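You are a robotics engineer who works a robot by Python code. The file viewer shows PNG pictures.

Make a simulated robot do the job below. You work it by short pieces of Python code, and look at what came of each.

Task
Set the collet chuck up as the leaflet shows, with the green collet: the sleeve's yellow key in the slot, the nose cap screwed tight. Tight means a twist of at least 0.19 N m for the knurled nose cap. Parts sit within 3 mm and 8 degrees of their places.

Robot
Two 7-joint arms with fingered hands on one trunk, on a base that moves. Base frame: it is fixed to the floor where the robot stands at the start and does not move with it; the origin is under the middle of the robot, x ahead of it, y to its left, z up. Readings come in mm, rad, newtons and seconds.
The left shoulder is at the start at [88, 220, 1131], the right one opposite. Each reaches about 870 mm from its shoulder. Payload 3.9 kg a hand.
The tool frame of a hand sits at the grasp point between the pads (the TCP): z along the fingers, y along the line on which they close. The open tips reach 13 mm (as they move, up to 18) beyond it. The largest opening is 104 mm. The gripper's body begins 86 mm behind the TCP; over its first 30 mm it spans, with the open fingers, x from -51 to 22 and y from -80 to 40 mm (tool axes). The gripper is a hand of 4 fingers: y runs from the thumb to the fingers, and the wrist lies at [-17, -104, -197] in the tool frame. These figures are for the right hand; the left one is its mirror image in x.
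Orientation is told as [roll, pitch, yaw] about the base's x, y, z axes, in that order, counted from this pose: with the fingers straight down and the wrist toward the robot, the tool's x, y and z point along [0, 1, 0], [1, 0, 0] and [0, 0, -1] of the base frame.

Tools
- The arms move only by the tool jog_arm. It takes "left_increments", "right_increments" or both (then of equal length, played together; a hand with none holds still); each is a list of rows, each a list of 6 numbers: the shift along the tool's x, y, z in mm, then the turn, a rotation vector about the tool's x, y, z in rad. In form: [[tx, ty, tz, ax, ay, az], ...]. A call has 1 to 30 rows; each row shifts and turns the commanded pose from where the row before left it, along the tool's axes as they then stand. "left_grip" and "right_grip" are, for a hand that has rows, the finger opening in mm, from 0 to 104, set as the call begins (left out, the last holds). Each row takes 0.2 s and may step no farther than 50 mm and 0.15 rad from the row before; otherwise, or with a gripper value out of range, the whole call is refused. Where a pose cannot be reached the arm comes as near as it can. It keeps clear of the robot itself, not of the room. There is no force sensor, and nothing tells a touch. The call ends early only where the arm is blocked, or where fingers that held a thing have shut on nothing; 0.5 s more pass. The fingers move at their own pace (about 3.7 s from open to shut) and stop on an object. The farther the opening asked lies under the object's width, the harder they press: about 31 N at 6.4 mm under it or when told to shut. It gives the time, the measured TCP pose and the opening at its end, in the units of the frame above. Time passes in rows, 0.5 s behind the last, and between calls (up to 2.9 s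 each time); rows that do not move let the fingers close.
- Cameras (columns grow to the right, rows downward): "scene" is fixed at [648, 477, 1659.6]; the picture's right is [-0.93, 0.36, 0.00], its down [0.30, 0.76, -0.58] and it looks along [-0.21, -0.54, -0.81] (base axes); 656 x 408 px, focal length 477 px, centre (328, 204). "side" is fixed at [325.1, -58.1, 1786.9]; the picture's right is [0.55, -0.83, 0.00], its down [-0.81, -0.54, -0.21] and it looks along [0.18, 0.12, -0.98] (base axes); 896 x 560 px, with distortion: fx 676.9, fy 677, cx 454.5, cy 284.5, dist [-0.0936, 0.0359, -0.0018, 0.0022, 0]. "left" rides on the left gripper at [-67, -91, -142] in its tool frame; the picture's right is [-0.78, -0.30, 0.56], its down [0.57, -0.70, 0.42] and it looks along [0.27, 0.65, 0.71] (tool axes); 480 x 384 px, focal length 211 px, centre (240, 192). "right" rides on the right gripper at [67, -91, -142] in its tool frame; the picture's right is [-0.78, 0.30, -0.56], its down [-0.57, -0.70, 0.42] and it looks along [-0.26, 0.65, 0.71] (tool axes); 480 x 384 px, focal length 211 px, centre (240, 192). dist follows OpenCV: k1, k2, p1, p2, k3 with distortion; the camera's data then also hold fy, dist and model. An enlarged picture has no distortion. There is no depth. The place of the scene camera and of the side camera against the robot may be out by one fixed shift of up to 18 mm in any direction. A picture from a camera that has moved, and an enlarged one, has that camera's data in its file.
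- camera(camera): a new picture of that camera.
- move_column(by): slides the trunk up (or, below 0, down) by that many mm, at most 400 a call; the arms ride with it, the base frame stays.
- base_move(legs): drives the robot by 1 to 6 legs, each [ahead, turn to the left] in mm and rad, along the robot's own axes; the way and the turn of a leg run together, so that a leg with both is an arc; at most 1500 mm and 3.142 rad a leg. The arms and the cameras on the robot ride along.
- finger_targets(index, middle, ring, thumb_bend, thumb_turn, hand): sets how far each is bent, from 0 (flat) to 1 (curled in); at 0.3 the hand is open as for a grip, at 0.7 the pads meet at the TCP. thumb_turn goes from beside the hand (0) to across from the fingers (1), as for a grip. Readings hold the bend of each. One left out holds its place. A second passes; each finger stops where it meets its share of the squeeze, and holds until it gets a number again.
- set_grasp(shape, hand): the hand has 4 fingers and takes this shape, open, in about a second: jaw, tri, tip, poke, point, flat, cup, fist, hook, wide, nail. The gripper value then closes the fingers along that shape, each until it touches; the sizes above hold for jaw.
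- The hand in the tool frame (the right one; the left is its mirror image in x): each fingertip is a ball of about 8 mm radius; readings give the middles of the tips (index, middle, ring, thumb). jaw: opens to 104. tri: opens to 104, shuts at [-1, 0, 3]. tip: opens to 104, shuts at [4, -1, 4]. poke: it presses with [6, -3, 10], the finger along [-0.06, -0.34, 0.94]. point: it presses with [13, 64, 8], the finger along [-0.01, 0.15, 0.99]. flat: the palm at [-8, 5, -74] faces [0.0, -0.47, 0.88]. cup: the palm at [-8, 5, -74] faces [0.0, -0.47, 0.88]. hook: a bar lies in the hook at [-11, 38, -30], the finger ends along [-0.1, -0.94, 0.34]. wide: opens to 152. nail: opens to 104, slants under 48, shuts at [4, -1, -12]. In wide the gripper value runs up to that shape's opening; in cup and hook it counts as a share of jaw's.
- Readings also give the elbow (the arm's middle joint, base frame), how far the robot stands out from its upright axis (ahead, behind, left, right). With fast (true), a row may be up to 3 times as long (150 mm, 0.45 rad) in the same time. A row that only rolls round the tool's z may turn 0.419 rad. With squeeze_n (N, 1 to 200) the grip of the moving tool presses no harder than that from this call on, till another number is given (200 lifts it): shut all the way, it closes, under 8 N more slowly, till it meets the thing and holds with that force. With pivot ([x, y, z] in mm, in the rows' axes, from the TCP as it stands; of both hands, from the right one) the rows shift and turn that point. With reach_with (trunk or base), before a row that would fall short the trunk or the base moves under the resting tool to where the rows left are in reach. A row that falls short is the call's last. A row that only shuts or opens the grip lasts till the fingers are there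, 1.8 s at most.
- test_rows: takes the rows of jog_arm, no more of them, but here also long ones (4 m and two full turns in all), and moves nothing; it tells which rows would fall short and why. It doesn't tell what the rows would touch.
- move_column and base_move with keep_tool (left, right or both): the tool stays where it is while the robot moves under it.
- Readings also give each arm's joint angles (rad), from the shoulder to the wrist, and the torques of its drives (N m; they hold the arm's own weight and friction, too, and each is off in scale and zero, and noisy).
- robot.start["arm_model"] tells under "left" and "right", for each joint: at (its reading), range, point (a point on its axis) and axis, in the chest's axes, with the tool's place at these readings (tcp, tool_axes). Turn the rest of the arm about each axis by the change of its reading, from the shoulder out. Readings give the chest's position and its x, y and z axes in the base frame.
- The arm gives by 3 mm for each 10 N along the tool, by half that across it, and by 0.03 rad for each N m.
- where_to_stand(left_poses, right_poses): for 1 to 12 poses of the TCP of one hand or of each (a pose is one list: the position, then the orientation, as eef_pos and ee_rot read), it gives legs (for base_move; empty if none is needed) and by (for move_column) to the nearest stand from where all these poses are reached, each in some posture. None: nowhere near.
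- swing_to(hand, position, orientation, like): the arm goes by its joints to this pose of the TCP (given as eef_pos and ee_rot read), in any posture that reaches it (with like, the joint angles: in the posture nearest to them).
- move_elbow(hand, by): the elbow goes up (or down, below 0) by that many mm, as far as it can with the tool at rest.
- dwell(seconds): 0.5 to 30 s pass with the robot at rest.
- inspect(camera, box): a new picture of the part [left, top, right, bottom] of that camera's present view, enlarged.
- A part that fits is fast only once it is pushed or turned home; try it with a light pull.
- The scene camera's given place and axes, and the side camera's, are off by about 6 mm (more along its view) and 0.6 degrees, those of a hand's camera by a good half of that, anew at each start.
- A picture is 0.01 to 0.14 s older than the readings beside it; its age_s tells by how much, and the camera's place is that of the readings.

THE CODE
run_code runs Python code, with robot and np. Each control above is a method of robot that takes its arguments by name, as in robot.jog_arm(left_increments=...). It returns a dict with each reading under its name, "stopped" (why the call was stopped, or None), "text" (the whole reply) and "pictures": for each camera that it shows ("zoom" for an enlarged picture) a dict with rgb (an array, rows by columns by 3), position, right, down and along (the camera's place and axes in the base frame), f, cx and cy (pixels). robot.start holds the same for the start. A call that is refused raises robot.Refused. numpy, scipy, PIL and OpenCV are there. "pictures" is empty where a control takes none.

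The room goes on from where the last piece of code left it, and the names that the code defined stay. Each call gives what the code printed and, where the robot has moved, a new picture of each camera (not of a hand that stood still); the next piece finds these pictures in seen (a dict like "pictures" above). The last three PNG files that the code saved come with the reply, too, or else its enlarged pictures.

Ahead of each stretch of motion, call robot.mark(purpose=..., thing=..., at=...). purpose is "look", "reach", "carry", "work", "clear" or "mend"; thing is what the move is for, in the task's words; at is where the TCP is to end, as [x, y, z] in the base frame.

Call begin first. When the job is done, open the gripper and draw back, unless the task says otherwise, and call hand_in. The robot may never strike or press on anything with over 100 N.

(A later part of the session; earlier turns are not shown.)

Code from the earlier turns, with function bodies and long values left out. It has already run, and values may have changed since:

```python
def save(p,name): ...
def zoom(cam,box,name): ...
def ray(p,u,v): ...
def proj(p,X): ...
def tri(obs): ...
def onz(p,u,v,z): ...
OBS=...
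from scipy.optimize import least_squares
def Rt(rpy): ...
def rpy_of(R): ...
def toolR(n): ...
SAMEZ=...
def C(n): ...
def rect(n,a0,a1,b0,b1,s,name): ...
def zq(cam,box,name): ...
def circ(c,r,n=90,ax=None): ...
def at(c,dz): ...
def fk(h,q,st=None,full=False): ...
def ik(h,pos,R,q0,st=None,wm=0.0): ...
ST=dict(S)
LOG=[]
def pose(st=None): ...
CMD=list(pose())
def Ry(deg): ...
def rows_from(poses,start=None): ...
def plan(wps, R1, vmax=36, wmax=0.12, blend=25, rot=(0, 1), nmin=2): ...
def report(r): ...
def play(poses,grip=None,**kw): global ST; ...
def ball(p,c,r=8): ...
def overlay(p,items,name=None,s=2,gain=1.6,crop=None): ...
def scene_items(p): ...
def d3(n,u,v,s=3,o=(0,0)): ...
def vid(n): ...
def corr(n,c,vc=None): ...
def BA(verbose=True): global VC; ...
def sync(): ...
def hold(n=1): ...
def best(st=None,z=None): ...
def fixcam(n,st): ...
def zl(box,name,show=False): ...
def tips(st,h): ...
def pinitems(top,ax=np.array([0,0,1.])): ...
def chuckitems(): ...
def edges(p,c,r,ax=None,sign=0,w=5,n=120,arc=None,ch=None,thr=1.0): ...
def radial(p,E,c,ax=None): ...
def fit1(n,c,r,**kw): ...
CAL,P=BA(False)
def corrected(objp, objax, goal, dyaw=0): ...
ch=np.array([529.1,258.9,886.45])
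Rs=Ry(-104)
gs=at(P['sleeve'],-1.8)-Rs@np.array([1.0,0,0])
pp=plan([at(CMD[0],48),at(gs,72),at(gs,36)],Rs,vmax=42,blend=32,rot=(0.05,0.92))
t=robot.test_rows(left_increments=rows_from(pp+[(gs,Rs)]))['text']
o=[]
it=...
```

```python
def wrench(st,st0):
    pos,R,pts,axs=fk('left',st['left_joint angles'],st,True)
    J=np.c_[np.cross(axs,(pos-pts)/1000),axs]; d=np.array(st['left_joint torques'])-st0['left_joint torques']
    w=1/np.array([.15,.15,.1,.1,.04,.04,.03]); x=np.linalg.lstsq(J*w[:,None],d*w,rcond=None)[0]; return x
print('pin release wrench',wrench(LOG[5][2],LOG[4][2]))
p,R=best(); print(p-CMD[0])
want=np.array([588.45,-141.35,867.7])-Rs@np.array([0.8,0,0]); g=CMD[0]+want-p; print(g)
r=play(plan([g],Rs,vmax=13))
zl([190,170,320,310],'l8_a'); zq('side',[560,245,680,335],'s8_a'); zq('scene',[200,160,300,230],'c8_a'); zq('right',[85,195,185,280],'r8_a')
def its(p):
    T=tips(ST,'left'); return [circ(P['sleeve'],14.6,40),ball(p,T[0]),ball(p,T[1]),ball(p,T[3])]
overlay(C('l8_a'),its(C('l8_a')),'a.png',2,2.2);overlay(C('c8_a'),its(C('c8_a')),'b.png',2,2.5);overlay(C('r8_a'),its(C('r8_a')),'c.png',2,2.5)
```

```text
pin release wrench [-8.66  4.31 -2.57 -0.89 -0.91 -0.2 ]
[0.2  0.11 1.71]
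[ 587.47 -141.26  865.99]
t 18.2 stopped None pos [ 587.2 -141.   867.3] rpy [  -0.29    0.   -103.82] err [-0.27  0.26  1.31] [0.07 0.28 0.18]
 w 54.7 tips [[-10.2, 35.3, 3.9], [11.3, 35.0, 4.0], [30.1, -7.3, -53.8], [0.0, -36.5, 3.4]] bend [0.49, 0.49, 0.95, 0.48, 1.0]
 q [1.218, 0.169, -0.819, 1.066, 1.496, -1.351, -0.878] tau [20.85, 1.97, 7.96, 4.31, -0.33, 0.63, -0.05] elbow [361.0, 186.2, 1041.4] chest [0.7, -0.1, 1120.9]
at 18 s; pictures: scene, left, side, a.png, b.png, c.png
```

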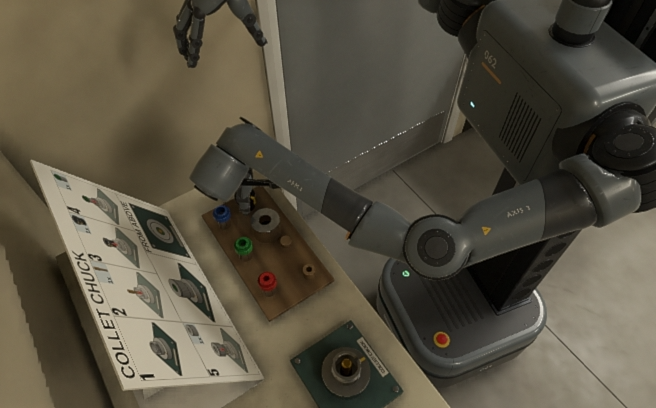

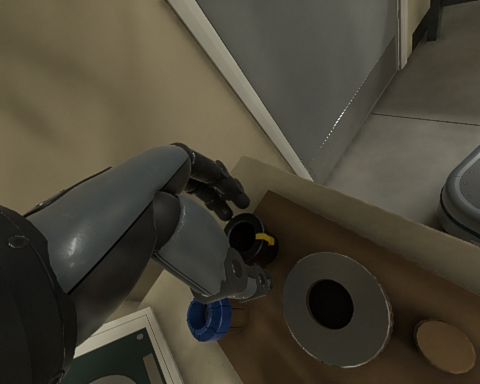

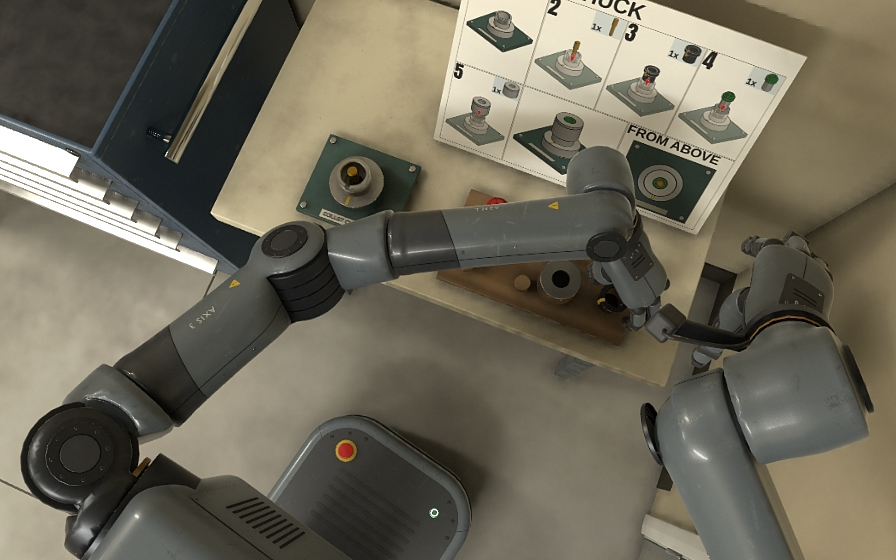

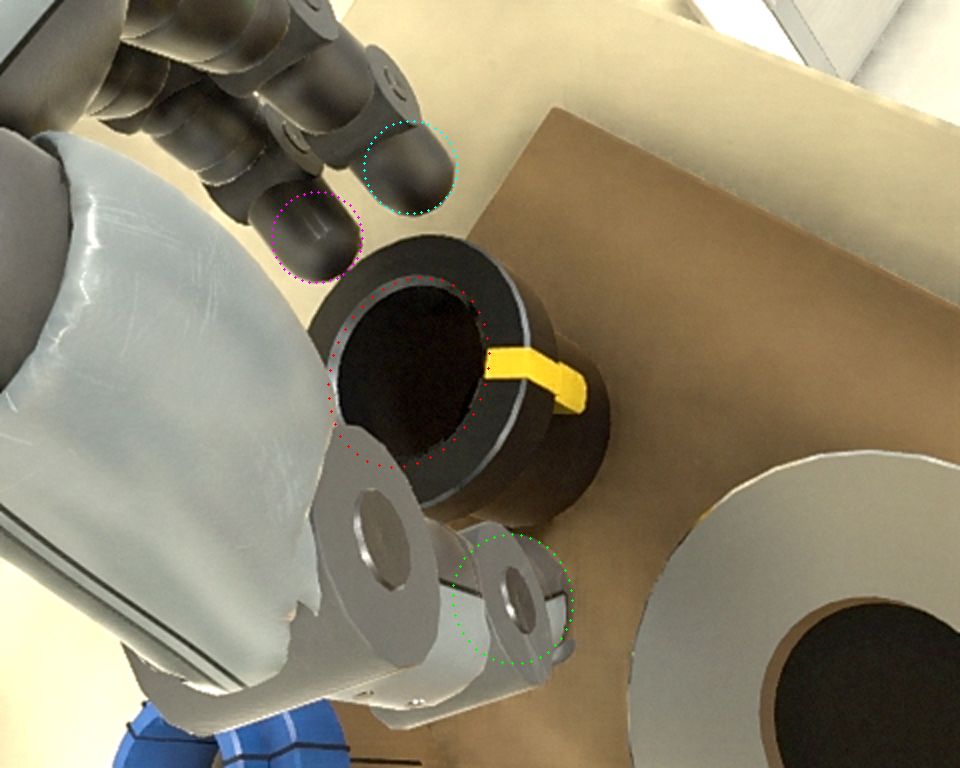

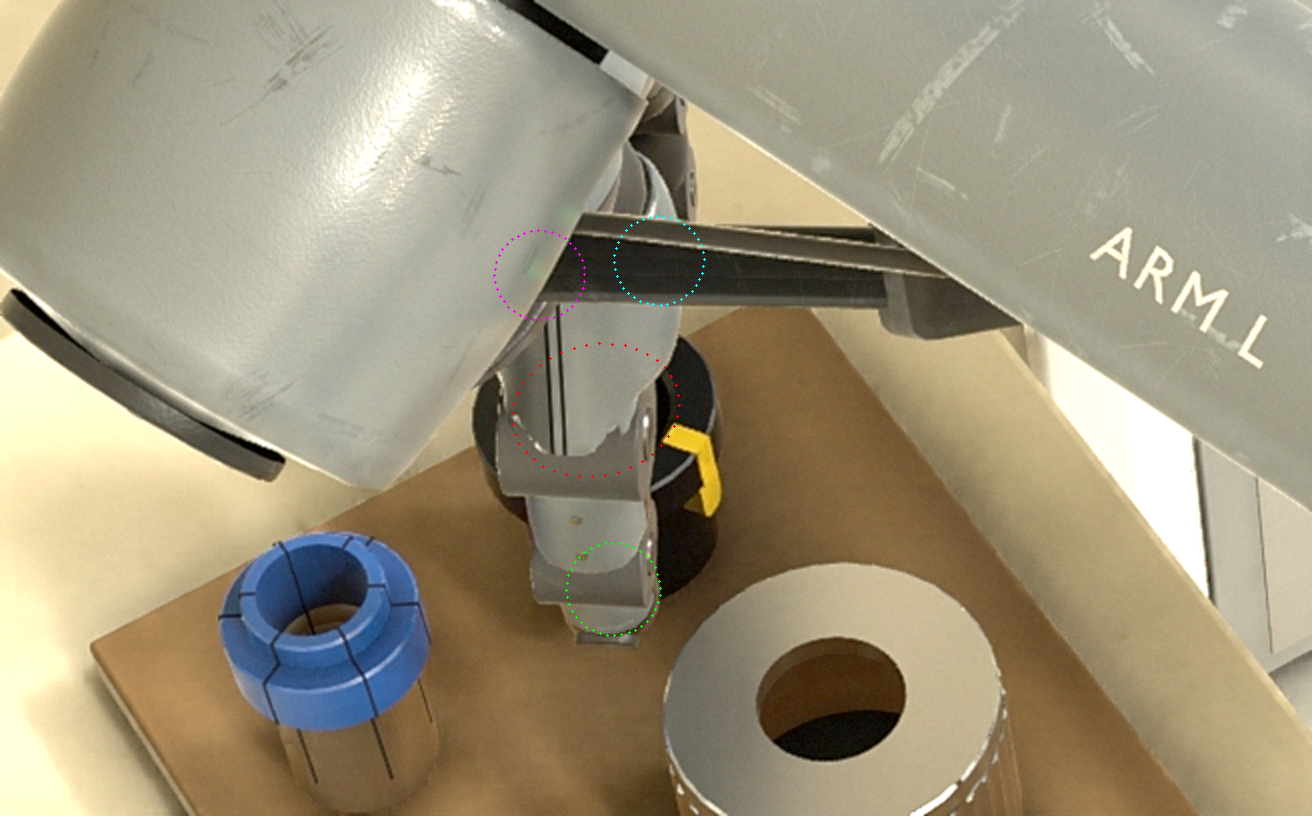

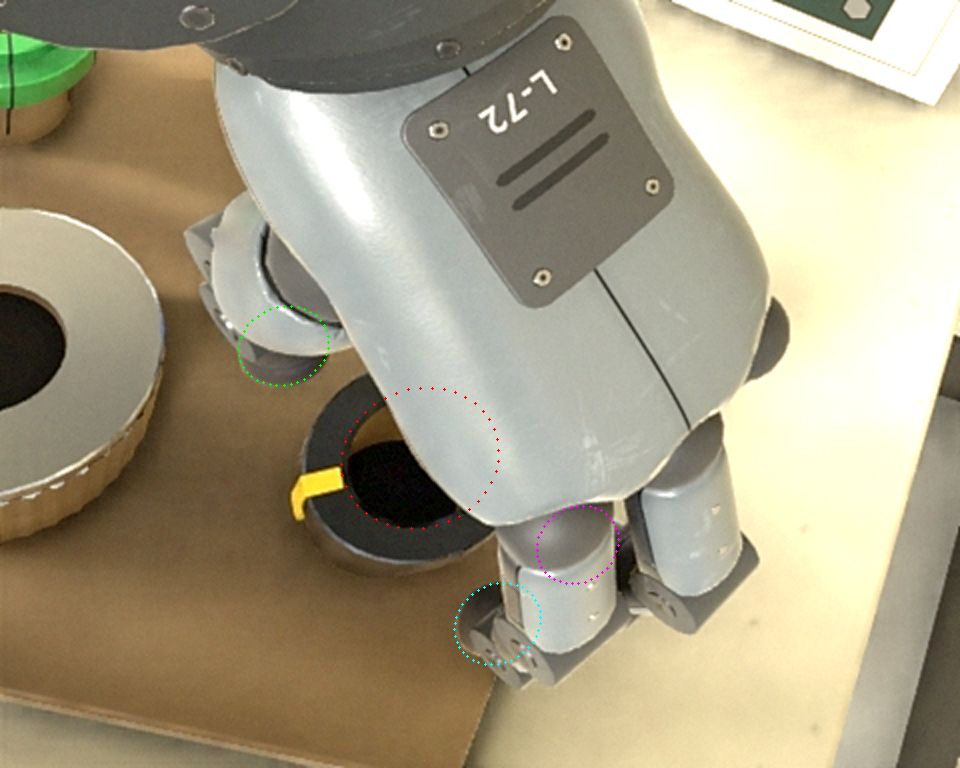

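```python
r=play(hold(1),grip=30,squeeze_n=12)
zl([190,170,320,310],'l9_a'); overlay(C('l9_a'),its(C('l9_a')),'a.png',2,2.2)
```

```text
t 19.3 stopped None pos [ 587.3 -141.   867.4] rpy [  -0.17    0.   -103.82] err [-0.17  0.26  1.41] [0.04 0.17 0.18]
 w 37.3 tips [[-9.1, 26.5, 4.0], [11.0, 25.6, 2.9], [30.5, -7.5, -58.7], [-0.2, -26.6, 2.9]] bend [0.56, 0.56, 0.98, 0.56, 1.0]
 q [1.218, 0.169, -0.819, 1.066, 1.496, -1.349, -0.876] tau [20.47, 2.24, 8.32, 4.62, -0.33, 0.65, -0.04] elbow [361.0, 186.2, 1041.4] chest [0.8, -0.1, 1120.9]
at 19 s; pictures: scene, left, side, a.png
```

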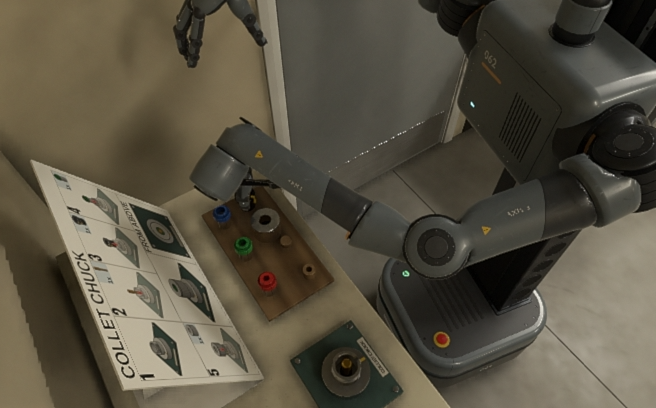

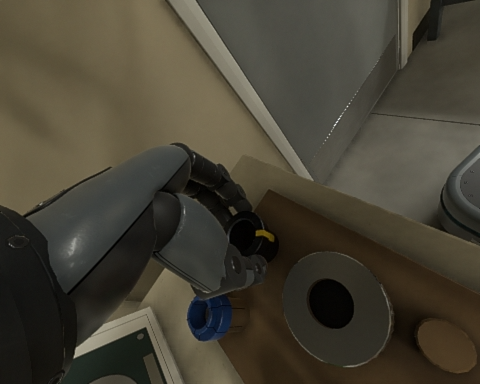

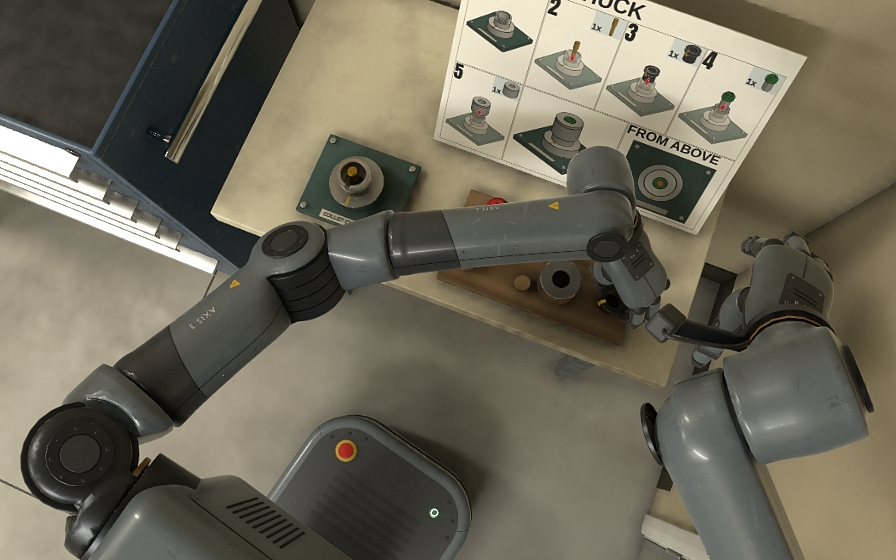

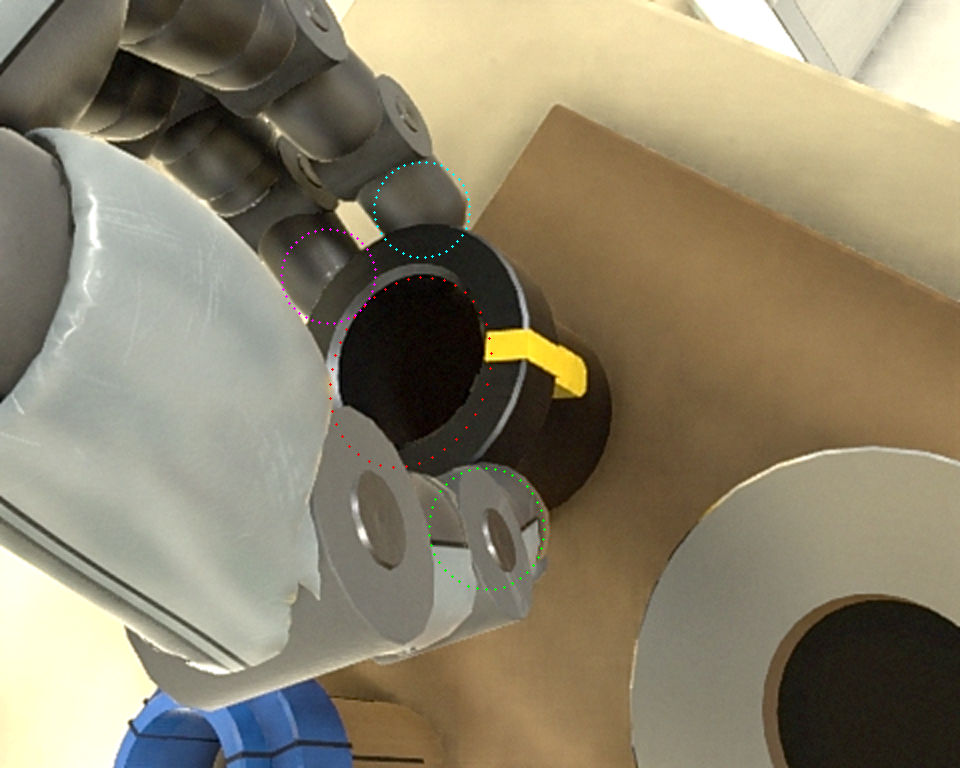

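```python
Rp=Ry(-49); tgt=np.r_[ch[:2],940.5]-Rp@np.array([0.9,0.8,0])
pp=plan([at(CMD[0],88),at(tgt,14),tgt],Rp,vmax=36,blend=36,rot=(0.12,0.92))
robot.mark(purpose='carry',thing='sleeve',at=[528,259,896])
r=play(pp)
zl([195,185,330,305],'l10_a',True); zoom('side',[285,120,425,215],'s10_a'); zoom('scene',[290,320,400,408],'c10_a')
```

```text
t 23.4 stopped None pos [528.3 258.7 940.7] rpy [ -0.06  -0.06 -48.82] err [ 0.4  -0.21  0.2 ] [-0.08  0.01  0.18]
 w 35.9 tips [[-9.5, 26.0, 4.2], [11.0, 25.6, 2.9], [30.1, -4.9, -64.5], [-0.2, -26.6, 2.9]] bend [0.56, 0.57, 1.0, 0.56, 1.0]
 q [0.33, 1.225, -0.136, 2.115, 1.497, -1.253, -0.161] tau [12.78, 8.83, 10.69, 2.09, -0.94, 1.0, 0.05] elbow [162.0, 486.6, 1040.9] chest [1.2, -0.2, 1122.8]
l10_a (384, 480, 3) 676.1 168.0 22.4
s10_a (563, 896, 3) 3944.9 1034.1 968.6
c10_a (408, 656, 3) 2211.0 249.2 -537.8
at 23 s; pictures: scene, left, side, l10_a.png, s10_a.png, c10_a.png
```

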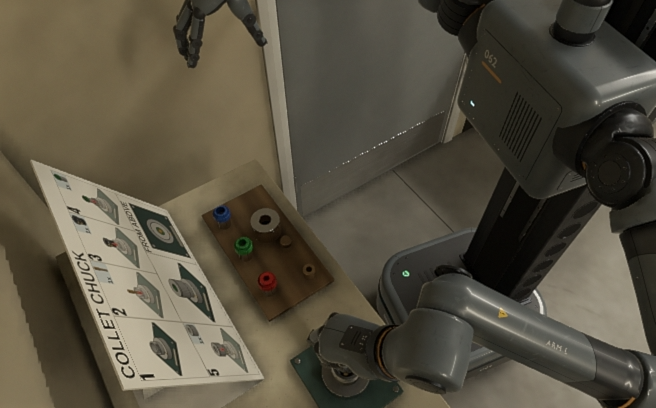

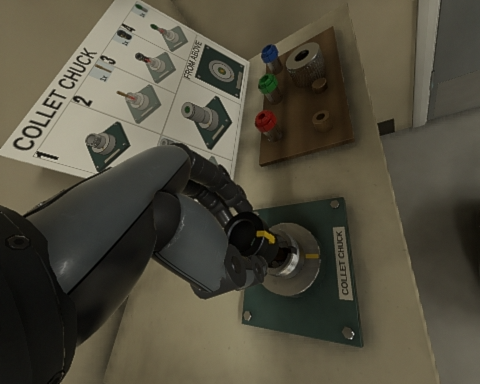

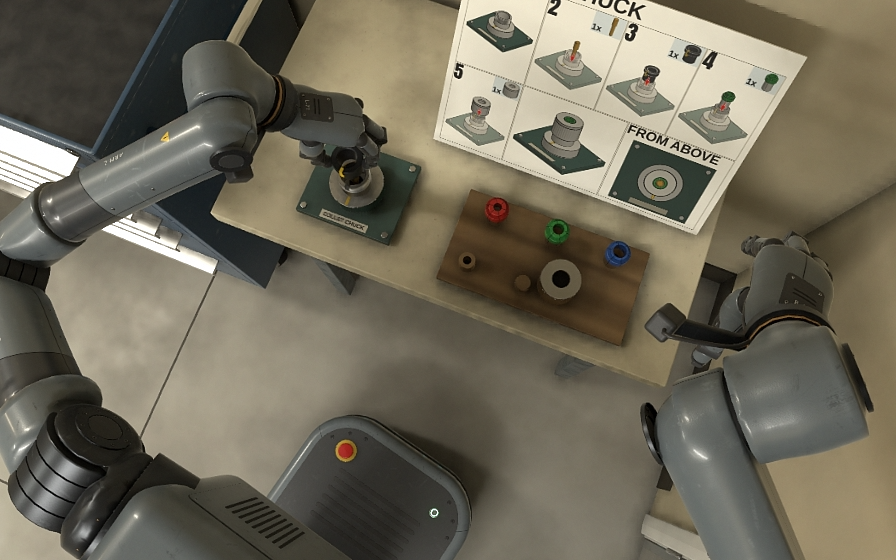

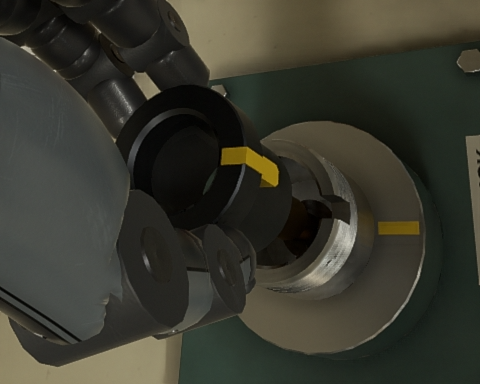

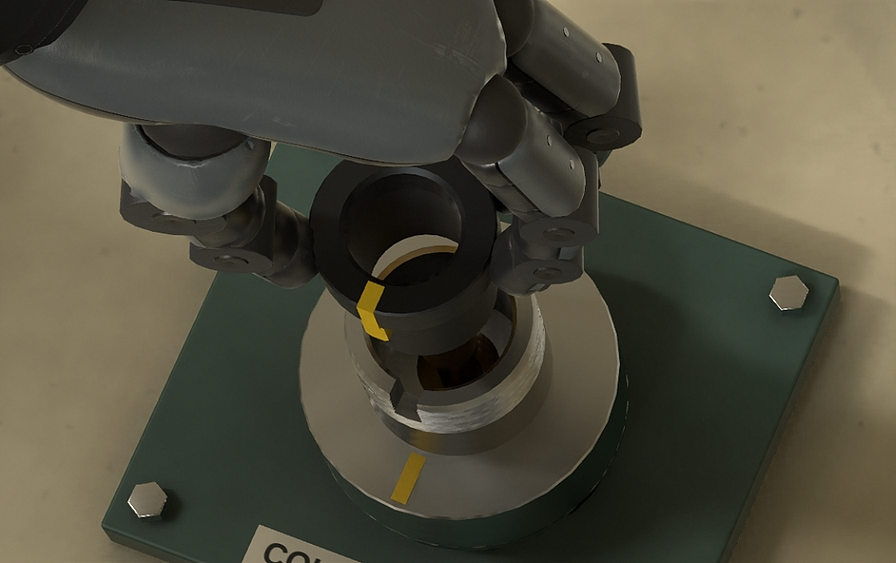

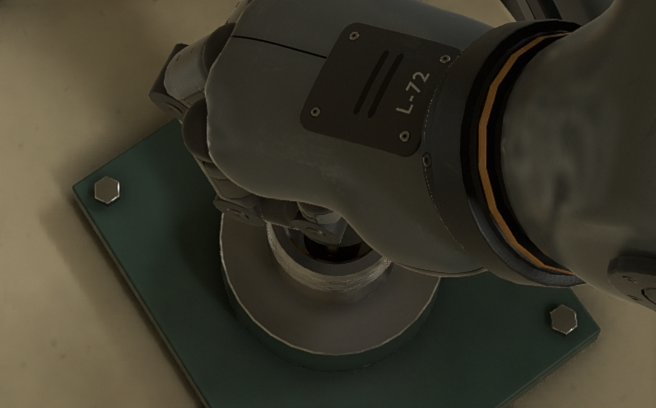

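```python
zl([215,198,300,278],'l10_c'); zl([225,190,375,350],'l10_b'); zq('side',[300,135,400,205],'s10_b')
def slitems(c,ax=np.array([0,0,1.])):
    return [circ(c,14.6,40,ax),circ(c,21.2,50,ax),circ(c-10*ax,22,50,ax),circ(c-39*ax,17,40,ax),circ(c-39*ax,13.25,40,ax)]
c0=np.array([529.1,259.3,942.5])
overlay(C('l10_b'),chuckitems(),'a.png',3,1.8); overlay(C('l10_c'),slitems(c0),'b.png',3,3.5); overlay(C('s10_b'),slitems(c0),'c.png',3,3.5,[240,70,600,470])
```

```text
at 23 s; pictures: a.png, b.png, c.png
```

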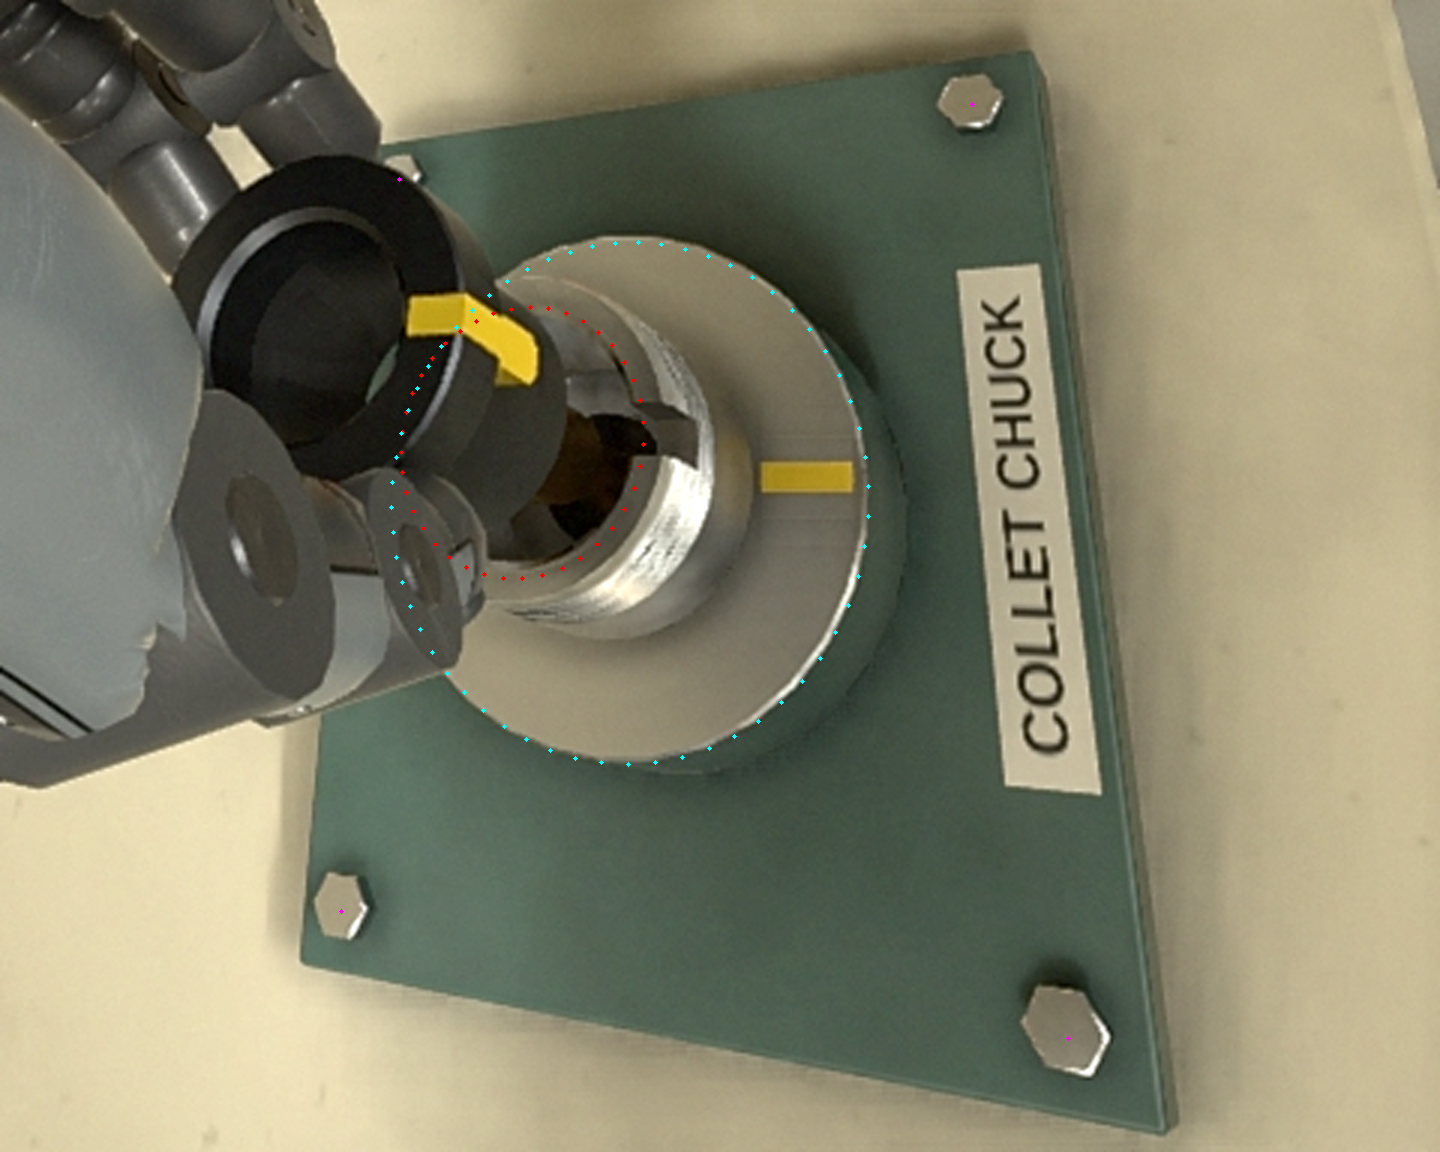

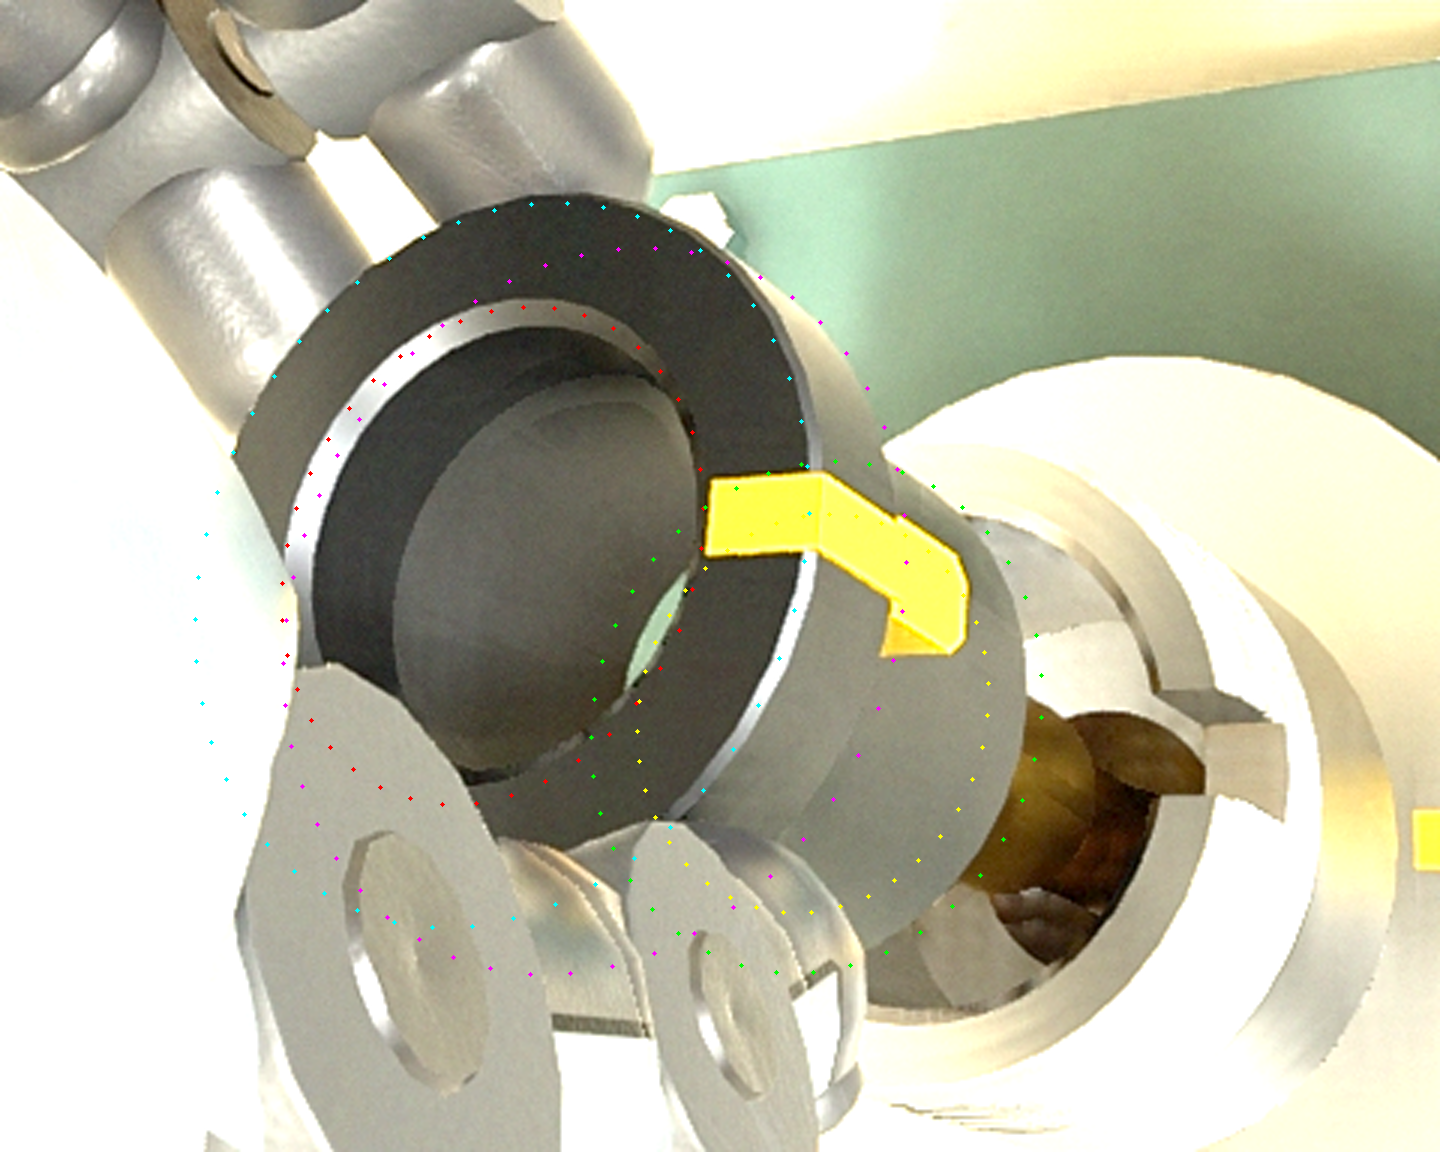

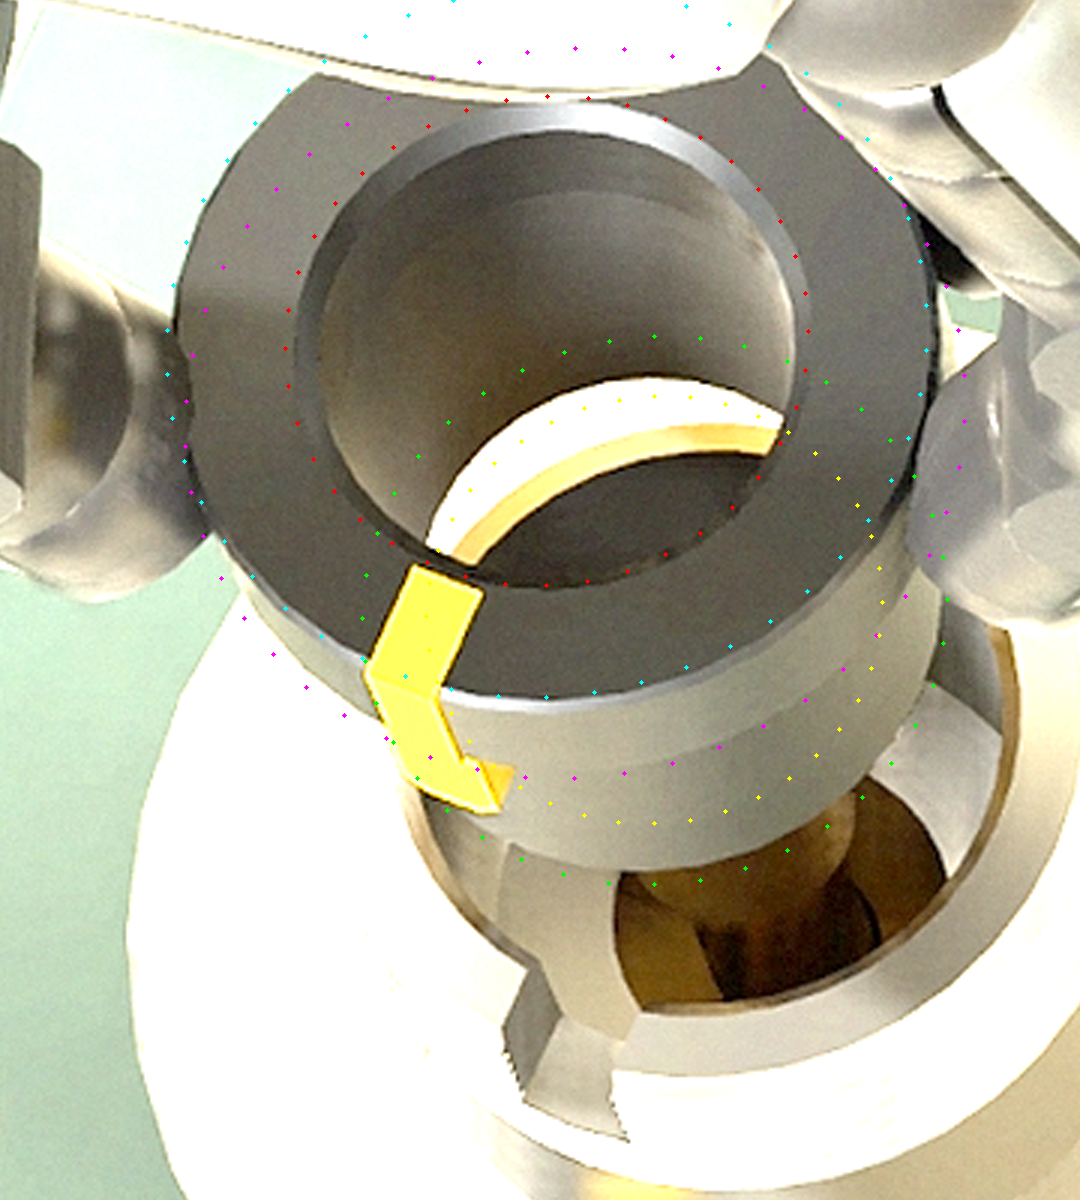

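```python
def axv(a): v=np.array([a[0],a[1],1.]); return v/np.linalg.norm(v)
def arcs_from(n,pts,c,s,o=(0,0)):
    p=C(n); A=[np.degrees(np.arctan2(*(onz(p,*d3(n,u,v,s,o)[1:],c[2])-c)[[1,0]])) for u,v in pts]
    m=np.degrees(np.angle(np.exp(1j*np.radians(A)).sum())); d=(np.array(A)-m+180)%360-180; return [(m+d.min(),m+d.max())]
def man(n,pts,s,o=(0,0)): return np.array([d3(n,u,v,s,o)[1:] for u,v in pts])
def fitpose(data,c0,circles,free=(),tilt=True,refine=True):
    # data: (view, circle name, points); circles: name -> [r,h]
    circles={k:list(v) for k,v in circles.items()}; x=np.r_[c0,0,0,[circles[k][j] for k,j in free]]; Cc={n:C(n) for n,_,_ in data}
    def unpack(x):
        for (k,j),val in zip(free,x[5:]): circles[k][j]=val
        return x[:3],axv(x[3:5])
    def res(x,D):
        c,a=unpack(x); return np.concatenate([radial(Cc[n],E,c-circles[k][1]*a,a)-circles[k][0] for n,k,E in D]+[x[3:5]*(0.5 if tilt else 3000)])
    x=least_squares(res,x,args=(data,),loss='soft_l1',f_scale=.1).x; D=data
    if refine:
        c,a=unpack(x); D=[]
        for n,k,E in data:
            cc=c-circles[k][1]*a; E2=edges(Cc[n],cc,circles[k][0],a,w=2.5,n=120,arc=arcs_from(n,E,cc,1),thr=0.6); D.append((n,k,E2 if len(E2)>=3 else E))
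        x=least_squares(res,x,args=(D,),loss='soft_l1',f_scale=.05).x
    c,a=unpack(x)
    print('c',c,'tilt deg',np.degrees(x[3:5]),{k:np.round(v,2).tolist() for k,v in circles.items()})
    print([(n,k,len(E),round(float(np.median(radial(Cc[n],E,c-circles[k][1]*a,a)-circles[k][0])),2)) for n,k,E in D])
    return c,a,circles
OBS['bolt_nr'].append(d3('l10_b',969,100));OBS['bolt_nl'].append(d3('l10_b',1064,1029));OBS['bolt_fl'].append(d3('l10_b',340,906))
def addc(key,n,c,r,dz=0,**kw):
    c,_=fit1(n,c,r,**kw); OBS[key]=[o for o in OBS[key] if o[0]!=n]+[(n,*proj(C(n),at(c,dz)))]
OBS['sleeve']=[]; OBS['cap']=[]
for n in ['l7_c','s7_a','c_b2','l1_b','l8_a']: addc('sleeve',n,at(P['sleeve'],-1.3),13.25,1.3,w=3,sign=1)
for n in ['l7_d','s7_a','l1_b','r_b','c8_a']: addc('cap',n,P['cap'],12.7,w=5,sign=1)
CAL,P=BA(False); print(np.mean([P[k] for k in SAMEZ[0]],0))
o7=(410,260); o10=(240,70)
SL={'A':[13.25,1.3],'T':[21.2,0],'B':[17.1,38],'C':[13.25,38]}
d=[('l7_c','A',man('',[(498,620),(715,379),(670,834),(570,450),(540,760),(850,450)],3)),('l7_c','B',man('',[(1203,740),(1180,620),(1130,545),(1170,870),(1090,965),(1000,1002),(930,1003)],3)),('l7_c','C',man('',[(775,750),(790,680),(830,605),(880,563)],3)),
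('s7_a','A',man('',[(450,201),(672,400),(330,248),(600,265),(600,565)],4,o7)),('s7_a','B',man('',[(120,640),(200,718),(300,757),(380,760)],4,o7)),('s7_a','C',man('',[(330,317),(420,337),(500,410),(535,500),(530,565)],4,o7))]
_,_,SL=fitpose(d,P['sleeve'],SL,free=[('B',1),('C',1),('B',0),('A',0)],tilt=False)
d=[('l10_c','A',man('',[(313,620),(540,326),(400,395),(335,500),(620,345)],3)),('l10_c','T',man('',[(805,440),(795,600),(750,715),(700,785),(780,340)],3)),('l10_c','B',man('',[(1025,680),(1005,580),(968,520),(1010,775),(960,880),(890,940)],3)),('l10_c','C',man('',[(630,672),(650,620),(680,578)],3)),
('s10_b','A',man('',[(560,131),(400,190),(720,195),(790,310),(322,340)],3,o10)),('s10_b','T',man('',[(540,698),(460,692),(700,665),(800,600),(300,620),(880,510)],3,o10)),('s10_b','B',man('',[(620,871),(720,860),(800,825),(870,770),(925,680),(520,850)],3,o10)),('s10_b','C',man('',[(650,377),(560,392),(480,450),(430,535),(760,405)],3,o10))]
cs,as_,_=fitpose(d,c0,SL,free=[('T',0)])
def keyang(n,pts,c,a):
    p=C(n); X=[]
    for u,v in pts:
        o,dd=ray(p,u,v); X.append(o+dd*((c+0.2*a-o)@a)/(dd@a))
    k=np.mean(X,0)-c; return np.degrees(np.arctan2(k[1],k[0]))%360
print(keyang('l10_c',man('',[(711,479),(824,471),(819,550),(705,556)],3),cs,as_),keyang('s10_b',man('',[(415,565),(484,590),(437,697),(367,672)],3,o10),cs,as_))
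k=P['bolt_nr']+P['bolt_nl']-P['bolt_fr']-P['bolt_fl']; slot=np.degrees(np.arctan2(k[1],k[0]))%360; print('slot',slot, best()[0],CMD[0])
```

```text
l7_c [ 588.48 -141.55  867.06] 13.31 120 0.004
s7_a [ 589.14 -141.2   867.06] 13.2 111 0.043
c_b2 [ 589.08 -141.87  867.06] 13.24 118 0.084
l1_b [ 589.99 -141.87  867.06] 13.2 120 0.011
l8_a [ 589.02 -142.05  867.06] 13.32 98 0.04
l7_d [567.38 -64.76 871.31] 12.73 118 0.005
s7_a [568.18 -65.07 871.31] 12.7 118 0.031
l1_b [568.45 -64.97 871.31] 12.64 120 0.003
r_b [567.88 -65.17 871.31] 12.45 120 0.014
c8_a [568.27 -65.38 871.31] 12.63 120 0.024
s [-1.48  1.16 -0.93] [ 0.34 -0.02  0.36] [3.76 3.81 3.5 ]
c [-0.9  -3.44 -0.86] [-0.24 -0.17  0.1 ] [3.73 3.87 3.52]
l [ 1.08  2.74 -1.84] [0.11 0.08 0.12] [0.58 0.53 0.76]
r [ 1.96 -1.35 -0.11] [-0.07  0.33  0.04] [1.82 1.53 1.39]
l [ 0.06  0.11 -0.17] [ 0.03 -0.    0.01]
l1 [-0.21 -0.27 -0.02] [-0.02 -0.   -0.01]
l10 [-0.19  0.17 -0.02] [ 0.01  0.01 -0.  ]
l2 [ 0.25 -0.04  0.19] [ 0.  0. -0.]
l4 [0.11 0.07 0.19] [-0.01  0.01 -0.  ]
l7 [ 0.19 -0.11  0.03] [-0. -0. -0.]
l8 [-0.09  0.04 -0.06] [-0. -0.  0.]
[-9.18 -7.31 -6.34] 43.482120853971765
chucktop [528.92 258.66 887.  ] [0.54 0.43 1.03] [(-0.6, 0.4), (0.6, 0.6), (0.1, -0.4), (-0.1, -0.6)]
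green [622.8  -23.85 882.96] [0.5  0.48 0.98] [(-0.1, -0.1), (0.2, 1.1), (0.4, 1.2), (1.0, 3.1), (-1.0, -0.6)]
sleeve [ 588.38 -140.73  870.03] [0.43 0.57 1.01] [(-0.1, 0.2), (0.2, -0.3), (0.3, -0.2), (0.4, -0.2), (0.4, -0.1)]
cap [567.63 -64.71 872.24] [0.41 0.43 0.99] [(-0.3, -0.1), (-0.4, -0.1), (0.3, -0.2), (0.5, -0.9), (0.6, 0.3)]
l1_a [0.97 0.69]
l1_a [2.   0.65]
c1_a [-1.26 -1.65]
s1_pin [-2.72 -0.92]
[529.07 258.7  835.64]
c [ 588.25 -140.66  870.28] tilt deg [0. 0.] {'A': [13.15, 1.3], 'T': [21.2, 0.0], 'B': [17.2, 36.99], 'C': [13.25, 38.1]}
[('l7_c', 'A', 76, 0.01), ('l7_c', 'B', 45, -0.01), ('l7_c', 'C', 20, 0.12), ('s7_a', 'A', 58, -0.03), ('s7_a', 'B', 22, 0.03), ('s7_a', 'C', 36, -0.19)]
c [529.18 258.79 942.67] tilt deg [-0.39 -1.37] {'A': [13.15, 1.3], 'T': [21.07, 0.0], 'B': [17.2, 36.99], 'C': [13.25, 38.1]}
[('l10_c', 'A', 46, 0.02), ('l10_c', 'T', 21, 0.08), ('l10_c', 'B', 32, 0.17), ('l10_c', 'C', 10, 0.11), ('s10_b', 'A', 53, 0.05), ('s10_b', 'T', 30, -0.05), ('s10_b', 'B', 31, 0.07), ('s10_b', 'C', 33, 0.04)]
192.4806459302197 193.4822839424339
slot 192.74263675287457 [528.5  258.72 940.88] [527.9  258.91 940.5 ]
at 23 s; pictures: none, as the robot has not moved
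```

```python
ch=np.array([529.0,258.7,887.0]); free10=ST
pg,Rg=corrected(cs,as_,np.r_[ch[:2],907.5],dyaw=-0.2); print(pg,np.degrees(rpy_of(Rg)))
r=play(plan([at(pg,24),pg],Rg,vmax=6,rot=(0,0.35),blend=5))
print(wrench(r,free10))
zl([215,198,300,278],'l11_c'); zq('side',[300,135,400,205],'s11_b')
c0=np.r_[ch[:2],907.5]
overlay(C('l11_c'),slitems(c0)[:2],'b.png',2,2.5); overlay(C('s11_b'),slitems(c0)[:2],'c.png',3,2.5,[260,120,620,520])
```

```text
[527.7  258.77 905.34] [ -1.19  -0.78 -49.19]
t 25.4 stopped None pos [527.  259.7 905.6] rpy [ -1.2   -0.57 -48.87] err [-0.7   0.93  0.26] [0.15 0.14 0.32]
 w 35.9 tips [[-9.5, 26.0, 4.2], [11.0, 25.6, 2.9], [30.1, -4.9, -64.5], [-0.2, -26.6, 2.9]] bend [0.56, 0.57, 1.0, 0.56, 1.0]
 q [0.284, 1.213, -0.18, 2.101, 1.47, -1.183, -0.194] tau [12.13, 8.9, 10.92, 2.53, -0.88, 1.03, -0.01] elbow [157.0, 483.7, 1027.1] chest [0.2, 0.8, 1121.4]
[-5.18  1.43 -0.2  -0.39 -1.01  0.28]
at 25 s; pictures: scene, left, side, b.png, c.png
```

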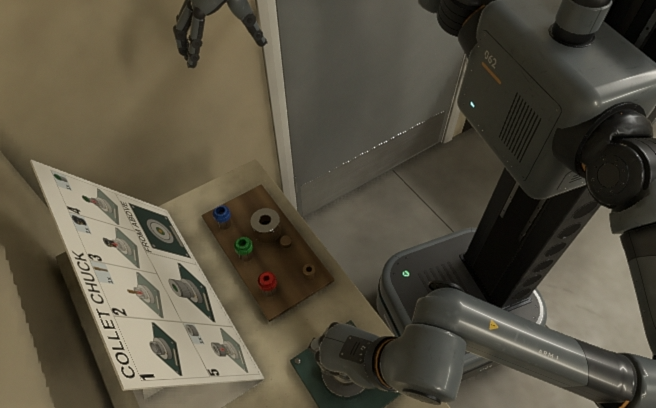

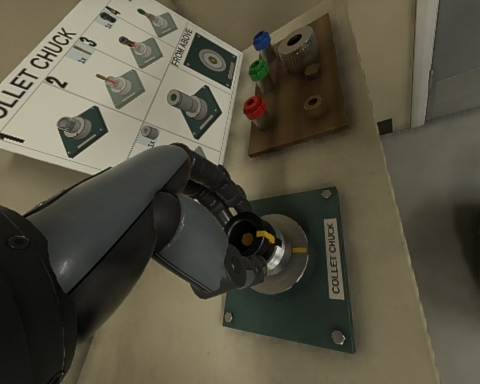

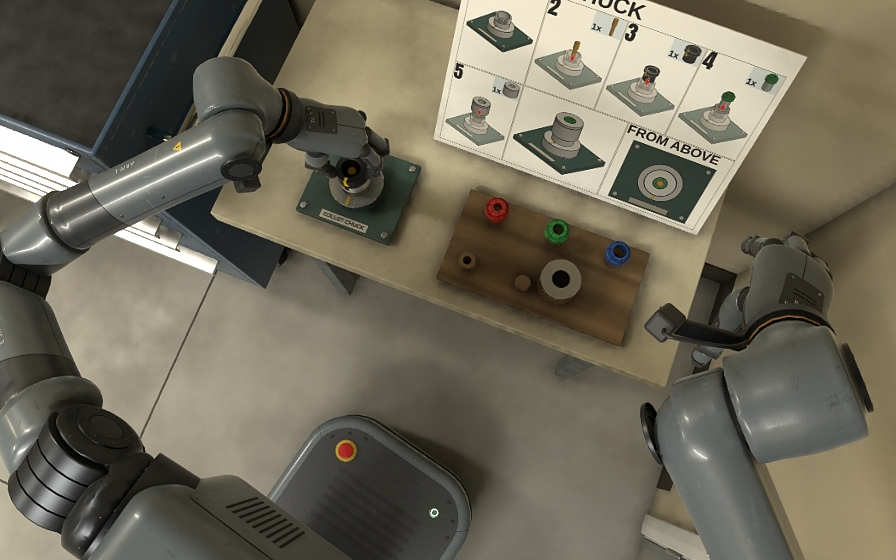

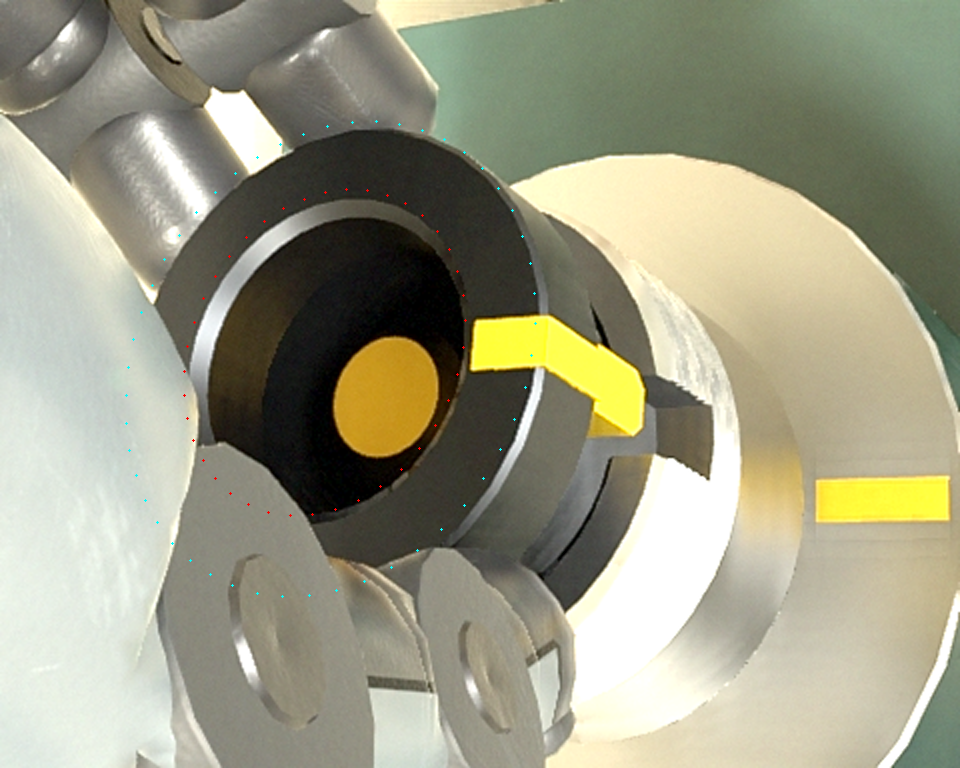

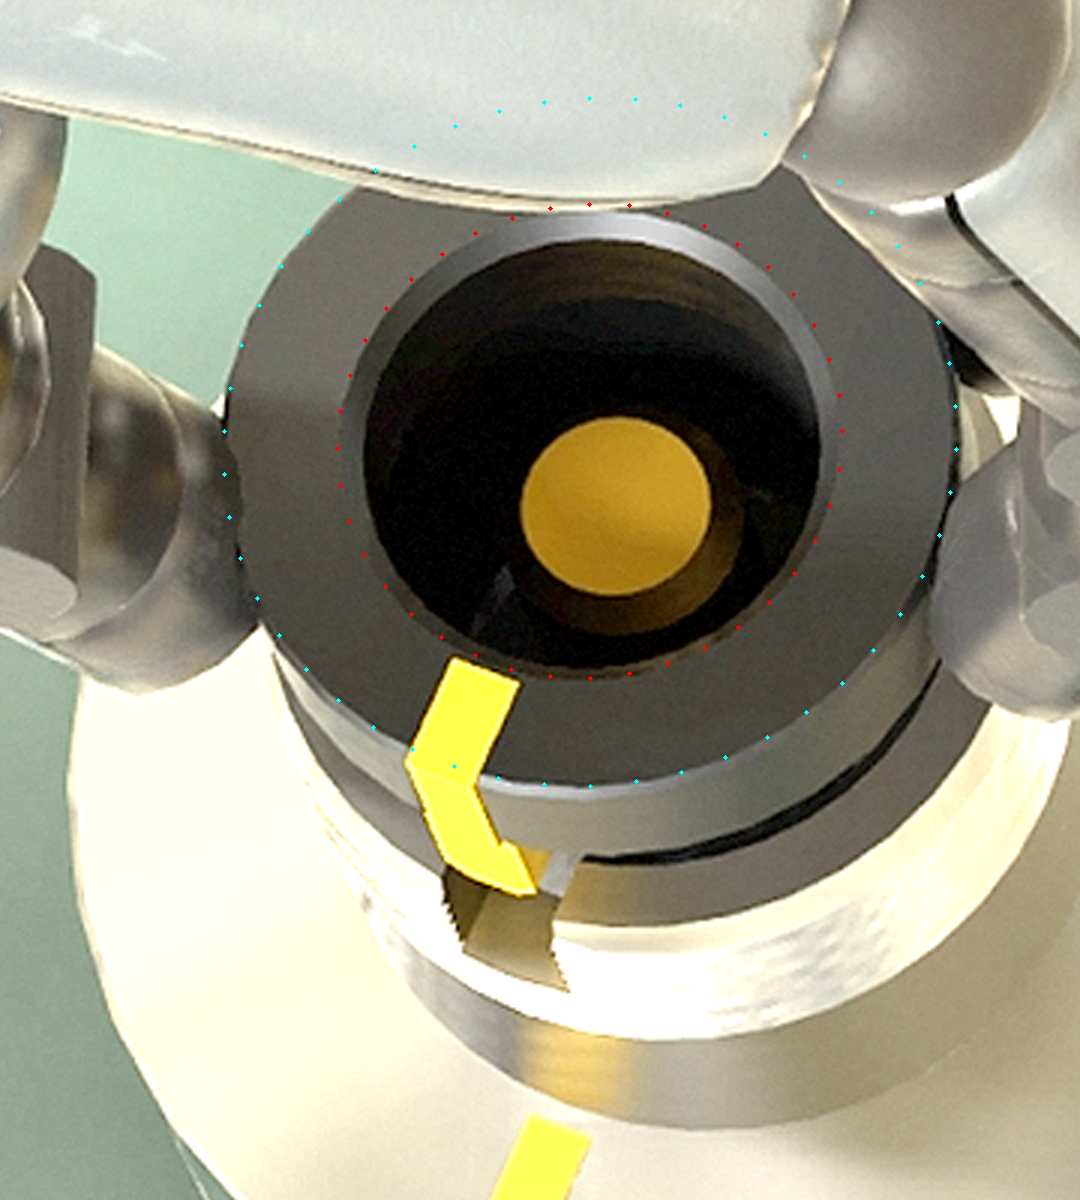

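```python
free11=ST
r=play(plan([at(CMD[0],-10.8)],CMD[1],vmax=4))
print(wrench(r,free11))
zl([215,198,300,278],'l12_c'); zq('side',[300,135,400,205],'s12_b')
c0=np.r_[ch[:2],897]
overlay(C('l12_c'),slitems(c0)[:2],'b.png',2,2.2); overlay(C('s12_b'),slitems(c0)[:2],'c.png',3,2.2,[260,120,620,520])
```

```text
t 26.6 stopped None pos [527.6 259.  897.9] rpy [ -1.15  -1.15 -49.33] err [-0.1   0.23  3.36] [-0.25 -0.27 -0.14]
 w 35.9 tips [[-9.5, 26.0, 4.2], [11.0, 25.6, 2.9], [30.1, -4.9, -64.5], [-0.2, -26.6, 2.9]] bend [0.56, 0.57, 1.0, 0.56, 1.0]
 q [0.267, 1.204, -0.185, 2.094, 1.466, -1.164, -0.215] tau [9.03, 8.53, 8.57, 2.4, -0.42, 0.11, 0.01] elbow [152.0, 486.3, 1026.0] chest [0.1, 0.5, 1121.5]
[-4.68  0.89 -4.82 -0.23 -0.37  0.14]
at 27 s; pictures: scene, left, side, b.png, c.png
```

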